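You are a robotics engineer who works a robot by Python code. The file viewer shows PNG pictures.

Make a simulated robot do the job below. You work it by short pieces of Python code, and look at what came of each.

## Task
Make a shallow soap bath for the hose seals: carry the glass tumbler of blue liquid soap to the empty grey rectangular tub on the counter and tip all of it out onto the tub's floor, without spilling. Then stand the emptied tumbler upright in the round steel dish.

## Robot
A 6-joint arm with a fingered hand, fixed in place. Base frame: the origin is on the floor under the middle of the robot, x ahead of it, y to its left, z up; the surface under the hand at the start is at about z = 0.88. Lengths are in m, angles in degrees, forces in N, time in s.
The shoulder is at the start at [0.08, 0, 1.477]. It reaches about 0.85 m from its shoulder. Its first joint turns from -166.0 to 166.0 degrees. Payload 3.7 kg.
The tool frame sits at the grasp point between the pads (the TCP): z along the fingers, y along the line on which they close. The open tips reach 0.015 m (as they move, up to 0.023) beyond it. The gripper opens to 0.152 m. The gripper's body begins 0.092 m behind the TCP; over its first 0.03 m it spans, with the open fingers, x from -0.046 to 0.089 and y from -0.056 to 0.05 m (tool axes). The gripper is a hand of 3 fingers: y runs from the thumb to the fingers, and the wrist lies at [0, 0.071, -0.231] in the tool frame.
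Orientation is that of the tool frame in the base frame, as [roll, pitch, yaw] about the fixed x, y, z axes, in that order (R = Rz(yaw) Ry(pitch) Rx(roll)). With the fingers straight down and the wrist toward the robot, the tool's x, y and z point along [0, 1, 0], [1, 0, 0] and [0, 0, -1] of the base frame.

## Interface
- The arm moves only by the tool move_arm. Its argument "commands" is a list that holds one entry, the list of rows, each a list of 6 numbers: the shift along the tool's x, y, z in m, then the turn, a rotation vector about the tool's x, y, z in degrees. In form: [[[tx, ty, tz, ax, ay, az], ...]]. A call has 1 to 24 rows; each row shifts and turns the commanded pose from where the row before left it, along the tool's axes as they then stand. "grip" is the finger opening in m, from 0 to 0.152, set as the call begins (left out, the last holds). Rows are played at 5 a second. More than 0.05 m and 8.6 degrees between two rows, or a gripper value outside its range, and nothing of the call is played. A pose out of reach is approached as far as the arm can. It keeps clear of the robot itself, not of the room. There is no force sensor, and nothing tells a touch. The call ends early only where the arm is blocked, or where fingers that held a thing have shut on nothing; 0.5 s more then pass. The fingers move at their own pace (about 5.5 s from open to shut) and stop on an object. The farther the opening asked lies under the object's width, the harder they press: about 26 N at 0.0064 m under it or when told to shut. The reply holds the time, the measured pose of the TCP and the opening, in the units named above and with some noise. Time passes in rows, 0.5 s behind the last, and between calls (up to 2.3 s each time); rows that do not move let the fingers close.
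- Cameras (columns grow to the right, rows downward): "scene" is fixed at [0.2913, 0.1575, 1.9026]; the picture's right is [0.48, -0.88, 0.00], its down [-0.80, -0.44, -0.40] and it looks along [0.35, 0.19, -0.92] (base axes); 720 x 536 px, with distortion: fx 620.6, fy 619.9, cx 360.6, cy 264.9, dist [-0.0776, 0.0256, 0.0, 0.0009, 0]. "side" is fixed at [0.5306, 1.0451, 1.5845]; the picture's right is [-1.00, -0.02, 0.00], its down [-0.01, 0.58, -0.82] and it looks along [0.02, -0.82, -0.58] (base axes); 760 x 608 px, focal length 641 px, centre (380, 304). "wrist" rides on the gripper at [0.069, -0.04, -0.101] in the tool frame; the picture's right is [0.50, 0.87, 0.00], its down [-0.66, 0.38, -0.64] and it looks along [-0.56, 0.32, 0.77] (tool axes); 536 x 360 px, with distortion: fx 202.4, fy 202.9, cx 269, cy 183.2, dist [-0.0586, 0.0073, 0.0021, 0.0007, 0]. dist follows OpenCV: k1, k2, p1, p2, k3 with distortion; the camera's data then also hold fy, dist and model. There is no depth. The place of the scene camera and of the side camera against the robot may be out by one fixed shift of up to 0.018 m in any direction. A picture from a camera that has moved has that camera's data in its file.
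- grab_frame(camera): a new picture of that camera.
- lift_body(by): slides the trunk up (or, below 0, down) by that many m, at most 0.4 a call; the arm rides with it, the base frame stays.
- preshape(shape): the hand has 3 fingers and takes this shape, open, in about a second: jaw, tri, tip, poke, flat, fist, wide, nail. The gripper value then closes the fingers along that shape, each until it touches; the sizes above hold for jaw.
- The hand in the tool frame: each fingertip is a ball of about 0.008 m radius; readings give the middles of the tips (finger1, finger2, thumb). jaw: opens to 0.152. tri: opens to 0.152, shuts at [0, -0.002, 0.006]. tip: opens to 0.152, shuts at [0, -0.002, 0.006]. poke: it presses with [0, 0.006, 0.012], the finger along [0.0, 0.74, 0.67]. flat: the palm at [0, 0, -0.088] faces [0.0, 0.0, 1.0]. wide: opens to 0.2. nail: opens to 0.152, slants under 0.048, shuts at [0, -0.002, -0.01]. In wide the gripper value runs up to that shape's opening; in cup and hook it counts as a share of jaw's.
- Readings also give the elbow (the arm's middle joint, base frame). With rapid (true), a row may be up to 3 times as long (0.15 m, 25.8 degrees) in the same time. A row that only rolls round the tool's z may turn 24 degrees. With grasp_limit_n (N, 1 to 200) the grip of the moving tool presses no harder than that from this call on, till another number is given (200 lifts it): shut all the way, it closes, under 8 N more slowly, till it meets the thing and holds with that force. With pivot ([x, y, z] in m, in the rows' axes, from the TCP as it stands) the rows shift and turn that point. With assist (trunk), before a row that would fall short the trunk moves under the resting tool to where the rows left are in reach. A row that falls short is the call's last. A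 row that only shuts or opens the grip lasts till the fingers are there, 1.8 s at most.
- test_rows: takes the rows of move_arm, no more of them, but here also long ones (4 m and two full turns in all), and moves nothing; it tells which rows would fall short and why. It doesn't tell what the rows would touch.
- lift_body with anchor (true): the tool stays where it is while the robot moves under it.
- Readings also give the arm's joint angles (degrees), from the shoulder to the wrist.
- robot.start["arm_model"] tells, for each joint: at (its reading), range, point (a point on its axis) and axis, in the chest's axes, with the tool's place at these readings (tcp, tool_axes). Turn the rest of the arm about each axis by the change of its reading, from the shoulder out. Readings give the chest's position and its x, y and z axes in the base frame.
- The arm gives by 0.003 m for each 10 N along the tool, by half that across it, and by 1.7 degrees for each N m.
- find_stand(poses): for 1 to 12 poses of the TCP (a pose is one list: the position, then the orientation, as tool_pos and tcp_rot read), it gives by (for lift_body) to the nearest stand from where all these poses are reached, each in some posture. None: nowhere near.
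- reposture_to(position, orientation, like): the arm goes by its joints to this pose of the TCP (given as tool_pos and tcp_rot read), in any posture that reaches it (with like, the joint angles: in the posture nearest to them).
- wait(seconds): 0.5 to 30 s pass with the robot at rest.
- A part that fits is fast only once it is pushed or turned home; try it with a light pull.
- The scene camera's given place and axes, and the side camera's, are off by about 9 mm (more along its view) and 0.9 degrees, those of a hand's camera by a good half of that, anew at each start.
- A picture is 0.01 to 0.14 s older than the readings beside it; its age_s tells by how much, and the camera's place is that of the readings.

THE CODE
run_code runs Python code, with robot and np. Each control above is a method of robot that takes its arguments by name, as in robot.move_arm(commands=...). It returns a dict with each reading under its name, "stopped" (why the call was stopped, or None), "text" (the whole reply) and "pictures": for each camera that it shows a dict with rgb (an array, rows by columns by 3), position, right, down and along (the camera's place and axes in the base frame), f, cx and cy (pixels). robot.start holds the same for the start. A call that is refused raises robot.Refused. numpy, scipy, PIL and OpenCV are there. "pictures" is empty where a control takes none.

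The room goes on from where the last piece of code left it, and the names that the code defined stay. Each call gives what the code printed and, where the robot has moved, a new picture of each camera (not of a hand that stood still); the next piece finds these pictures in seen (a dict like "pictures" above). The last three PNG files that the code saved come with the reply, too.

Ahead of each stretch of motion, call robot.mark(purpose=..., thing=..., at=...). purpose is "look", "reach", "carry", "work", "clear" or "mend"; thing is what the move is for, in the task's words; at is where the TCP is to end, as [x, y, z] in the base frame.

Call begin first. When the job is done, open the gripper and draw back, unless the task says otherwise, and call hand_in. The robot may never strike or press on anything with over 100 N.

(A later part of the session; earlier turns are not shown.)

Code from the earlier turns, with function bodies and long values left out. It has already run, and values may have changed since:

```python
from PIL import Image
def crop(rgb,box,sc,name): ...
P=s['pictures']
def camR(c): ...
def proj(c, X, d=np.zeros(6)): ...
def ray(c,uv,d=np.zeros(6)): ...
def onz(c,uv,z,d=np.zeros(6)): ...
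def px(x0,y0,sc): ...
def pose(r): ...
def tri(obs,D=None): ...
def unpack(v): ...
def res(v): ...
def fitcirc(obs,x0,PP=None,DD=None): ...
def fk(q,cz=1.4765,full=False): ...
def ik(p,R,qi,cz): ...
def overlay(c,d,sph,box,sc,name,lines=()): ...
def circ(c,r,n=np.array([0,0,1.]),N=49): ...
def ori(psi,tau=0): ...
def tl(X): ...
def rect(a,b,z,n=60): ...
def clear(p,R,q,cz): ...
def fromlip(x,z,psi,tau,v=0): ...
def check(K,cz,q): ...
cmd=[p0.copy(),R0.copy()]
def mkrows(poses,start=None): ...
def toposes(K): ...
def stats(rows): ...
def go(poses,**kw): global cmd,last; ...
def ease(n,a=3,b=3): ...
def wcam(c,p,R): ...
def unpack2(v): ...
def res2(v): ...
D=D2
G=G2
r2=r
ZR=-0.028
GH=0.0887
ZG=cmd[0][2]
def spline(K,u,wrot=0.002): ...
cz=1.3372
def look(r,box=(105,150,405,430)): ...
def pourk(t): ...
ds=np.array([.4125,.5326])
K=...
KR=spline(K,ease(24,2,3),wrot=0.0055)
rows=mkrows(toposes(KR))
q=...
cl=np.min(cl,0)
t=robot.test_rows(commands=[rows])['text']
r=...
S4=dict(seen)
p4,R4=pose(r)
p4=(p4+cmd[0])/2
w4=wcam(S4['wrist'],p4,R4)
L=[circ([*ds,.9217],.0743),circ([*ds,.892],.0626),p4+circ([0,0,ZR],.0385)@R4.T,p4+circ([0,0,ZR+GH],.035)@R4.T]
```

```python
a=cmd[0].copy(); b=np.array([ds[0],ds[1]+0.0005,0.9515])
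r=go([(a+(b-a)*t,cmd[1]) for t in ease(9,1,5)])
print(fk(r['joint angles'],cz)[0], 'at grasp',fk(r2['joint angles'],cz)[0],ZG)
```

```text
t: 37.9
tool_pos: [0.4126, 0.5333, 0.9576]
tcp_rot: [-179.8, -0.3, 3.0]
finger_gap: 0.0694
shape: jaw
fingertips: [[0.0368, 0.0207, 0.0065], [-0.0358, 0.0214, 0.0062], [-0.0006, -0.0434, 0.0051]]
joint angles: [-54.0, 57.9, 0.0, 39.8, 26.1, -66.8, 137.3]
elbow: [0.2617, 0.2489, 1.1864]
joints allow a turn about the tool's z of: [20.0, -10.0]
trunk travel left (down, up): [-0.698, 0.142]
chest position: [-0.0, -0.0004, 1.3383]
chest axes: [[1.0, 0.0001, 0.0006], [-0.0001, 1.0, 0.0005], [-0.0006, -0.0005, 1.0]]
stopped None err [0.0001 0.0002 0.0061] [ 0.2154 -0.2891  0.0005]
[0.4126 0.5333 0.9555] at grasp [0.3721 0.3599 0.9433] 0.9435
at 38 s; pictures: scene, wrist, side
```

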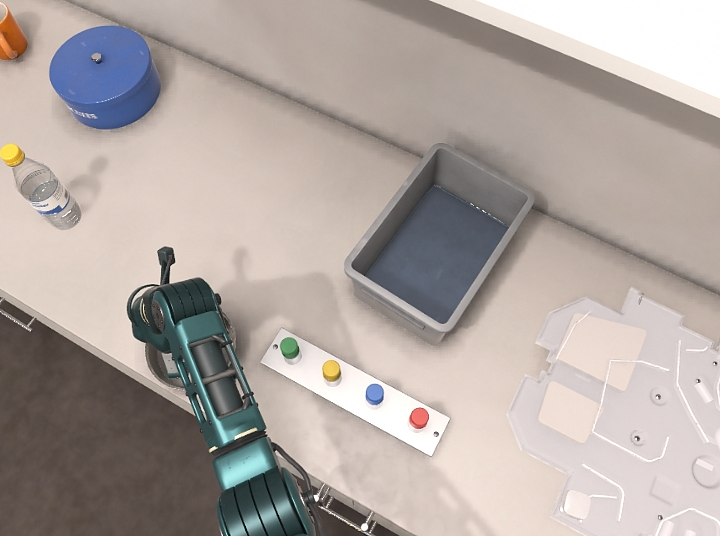

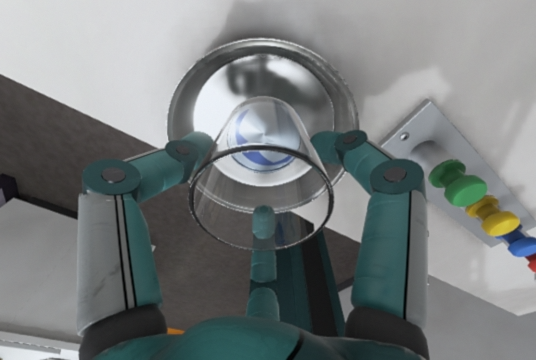

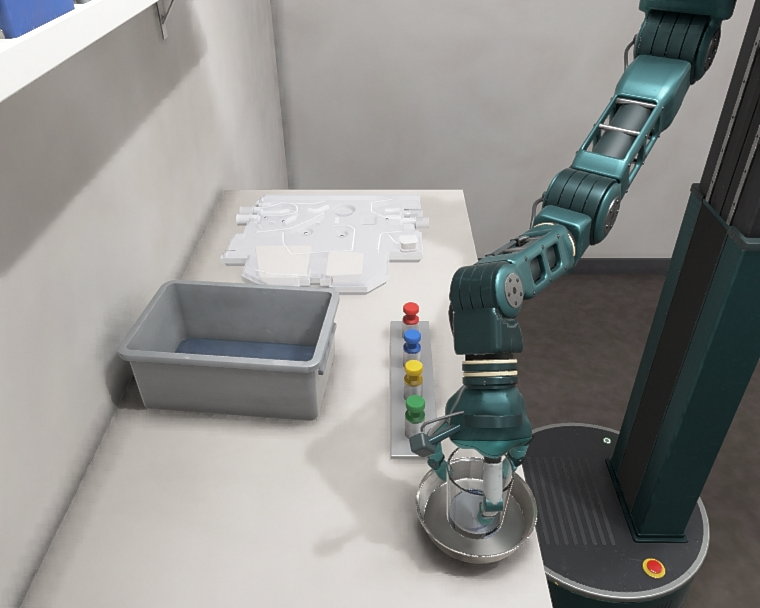

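```python
a=cmd[0]+[0,0,0.0055]
robot.mark(purpose="clear",thing="emptied tumbler in the round steel dish",at=[float(a[0]),float(a[1]),1.085])
r=go([(a,cmd[1])]*6,grip=0.115)
if r['stopped'] is None and r['finger_gap']>0.095:
    b=np.array([a[0],a[1],1.085])
    r=go([(a+(b-a)*t,cmd[1]) for t in ease(8,2,2)])
```

```text
t: 39.9
tool_pos: [0.4132, 0.5329, 0.959]
tcp_rot: [-179.9, 0.0, 3.1]
finger_gap: 0.113
shape: jaw
fingertips: [[0.0567, 0.0328, 0.0065], [-0.0571, 0.0331, 0.0054], [0.0, -0.066, 0.0058]]
joint angles: [-53.9, 57.8, 0.0, 40.7, 26.0, -67.6, 137.6]
elbow: [0.2602, 0.2487, 1.1843]
joints allow a turn about the tool's z of: [20.0, -20.0]
trunk travel left (down, up): [-0.698, 0.142]
chest position: [-0.0008, 0.0002, 1.3376]
chest axes: [[1.0, 0.0, 0.0], [0.0, 1.0, -0.0002], [0.0, 0.0002, 1.0]]
stopped None err [ 0.0007 -0.0002  0.002 ] [0.0999 0.0053 0.1   ]
t: 41.8
tool_pos: [0.4113, 0.5328, 1.085]
tcp_rot: [-179.9, -0.1, 3.1]
finger_gap: 0.113
shape: jaw
fingertips: [[0.0567, 0.0328, 0.0065], [-0.0571, 0.0331, 0.0054], [0.0, -0.066, 0.0058]]
joint angles: [-54.0, 64.7, 0.0, 53.4, 23.9, -85.3, 146.1]
elbow: [0.2695, 0.262, 1.2243]
joints allow a turn about the tool's z of: [20.0, -30.0]
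trunk travel left (down, up): [-0.698, 0.142]
chest position: [-0.0008, 0.0002, 1.3376]
chest axes: [[1.0, 0.0, 0.0], [0.0, 1.0, -0.0002], [0.0, 0.0002, 1.0]]
stopped None err [-0.0012 -0.0003  0.    ] [ 0.1052 -0.0945  0.1001]
at 42 s; pictures: scene, wrist, side
```

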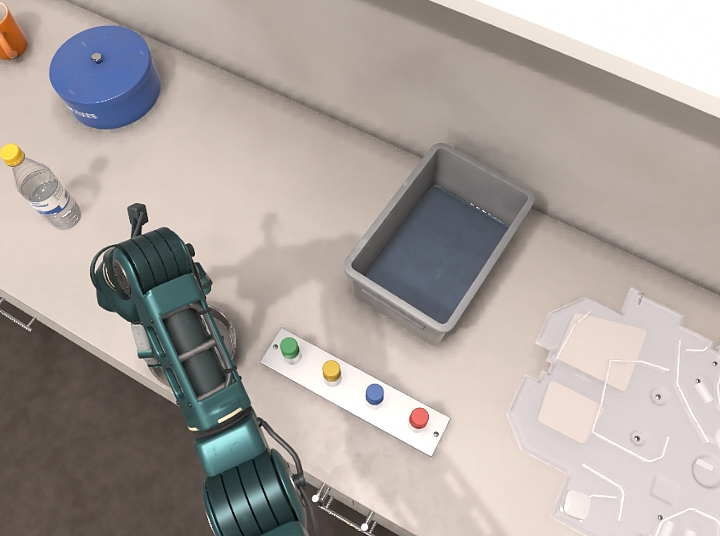

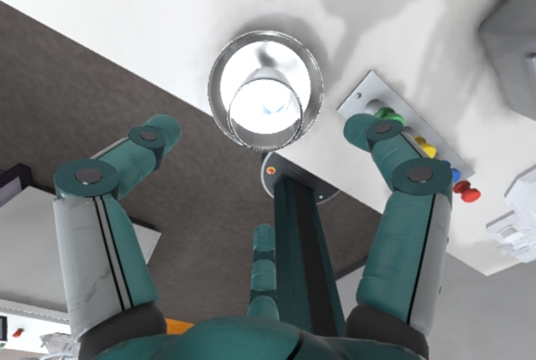

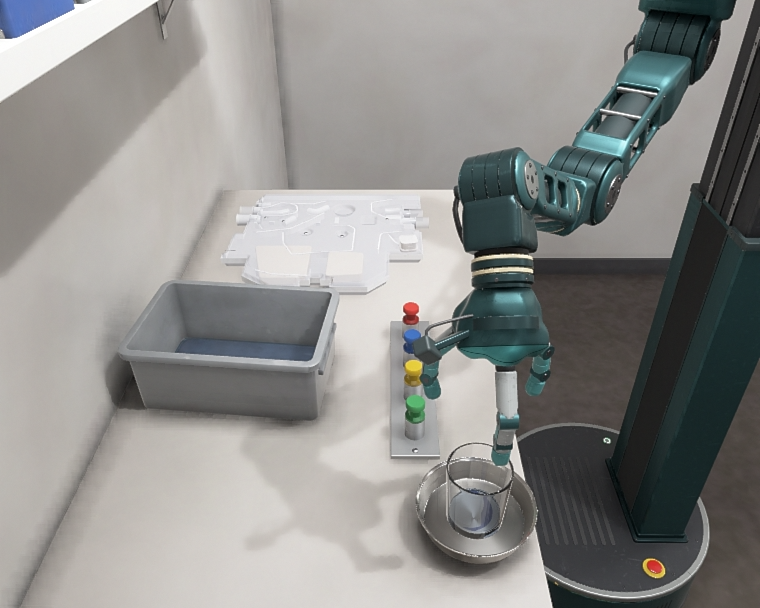

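```python
Image.fromarray(np.vstack([P['side']['rgb'][260:590,100:560],seen['side']['rgb'][260:590,100:560]])).resize((920,1320),Image.BICUBIC).save('a.png')
crop(seen['scene']['rgb'],(230,120,570,480),3,'b.png')
overlay(seen['side'],D['side'],[],(400,420,560,580),6,'c.png',[circ([*ds,.9576-ZR],.0385)])
```

```text
at 42 s; pictures: a.png, b.png, c.png
```

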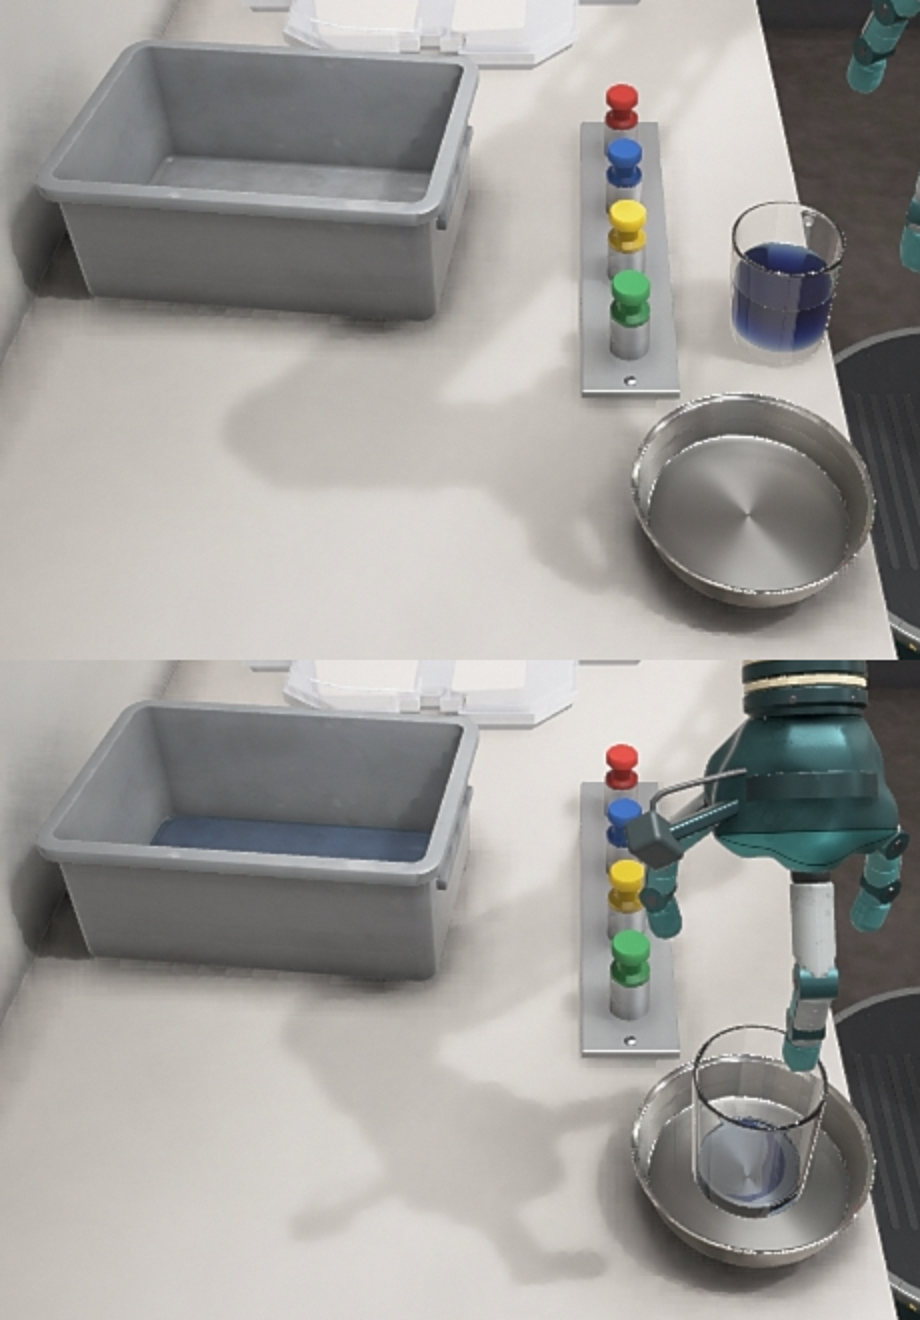

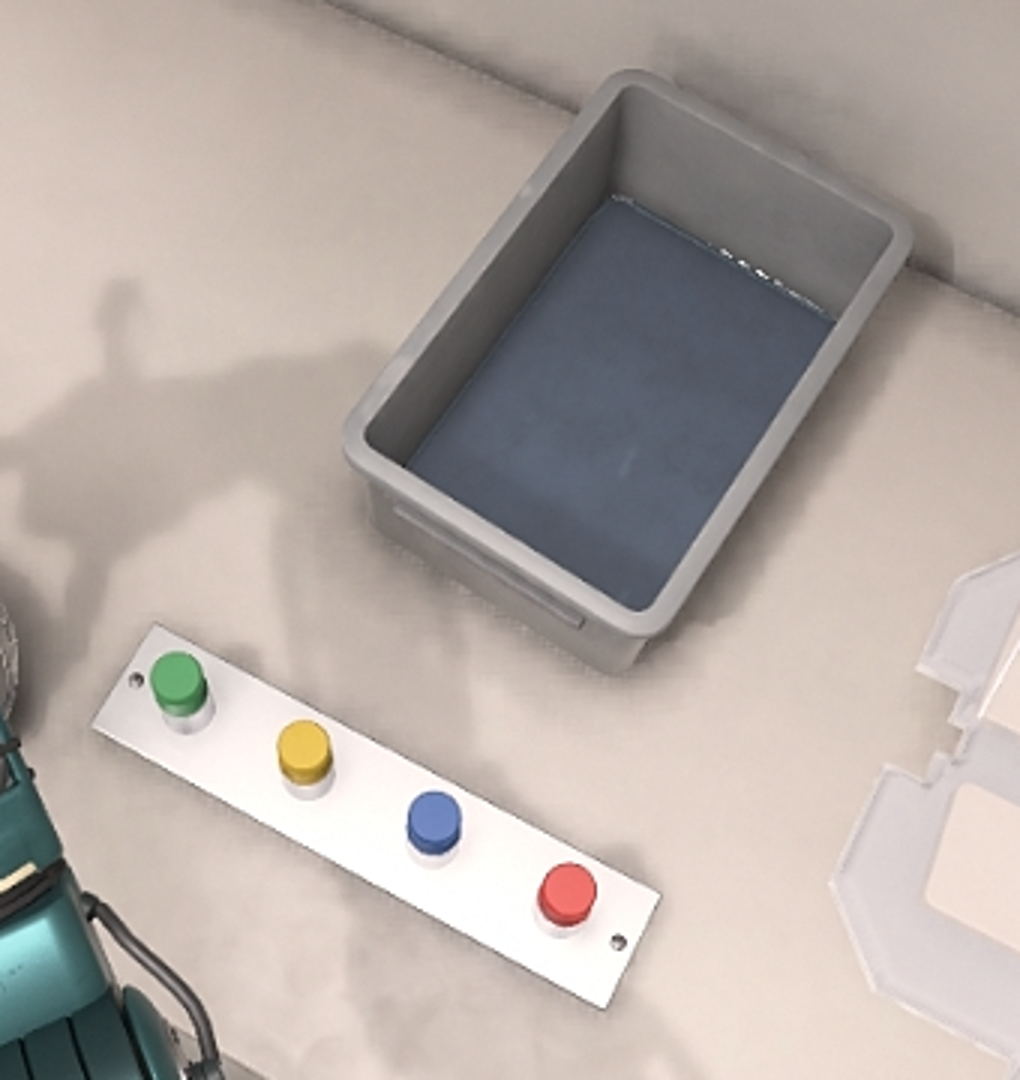

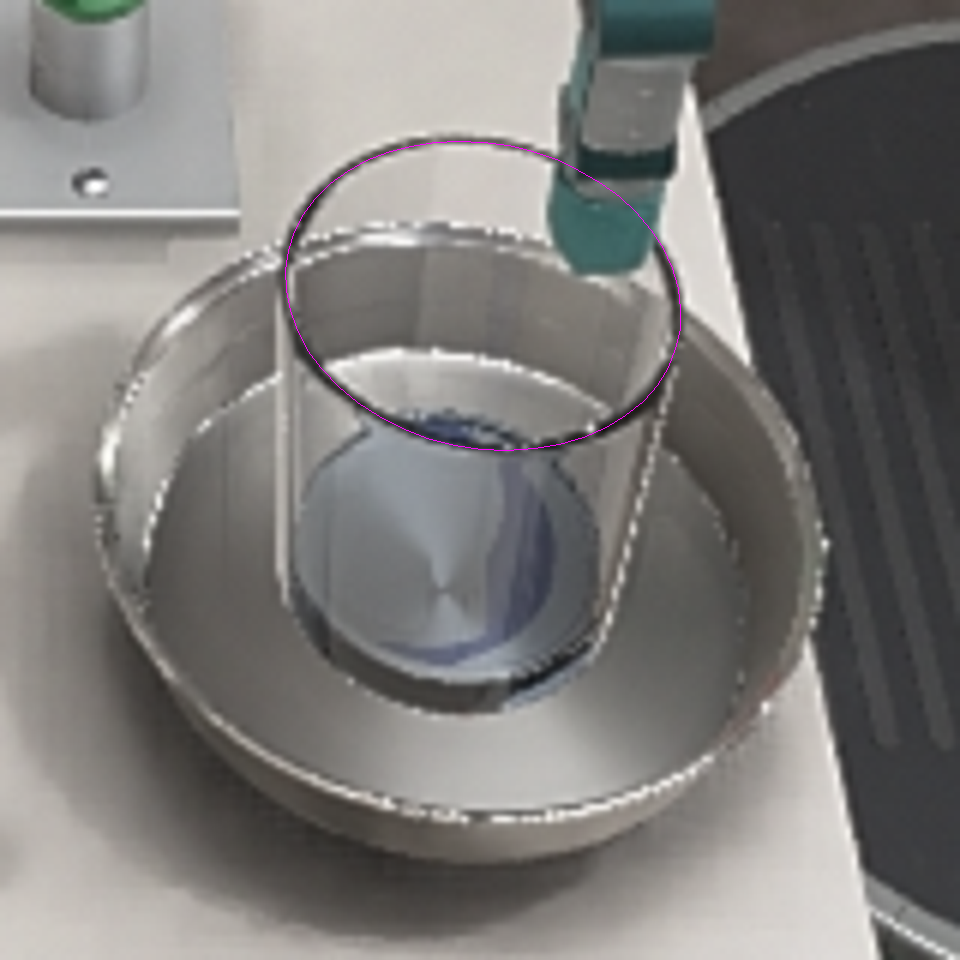

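Request:
hand_in()

```text
Handed in.
```

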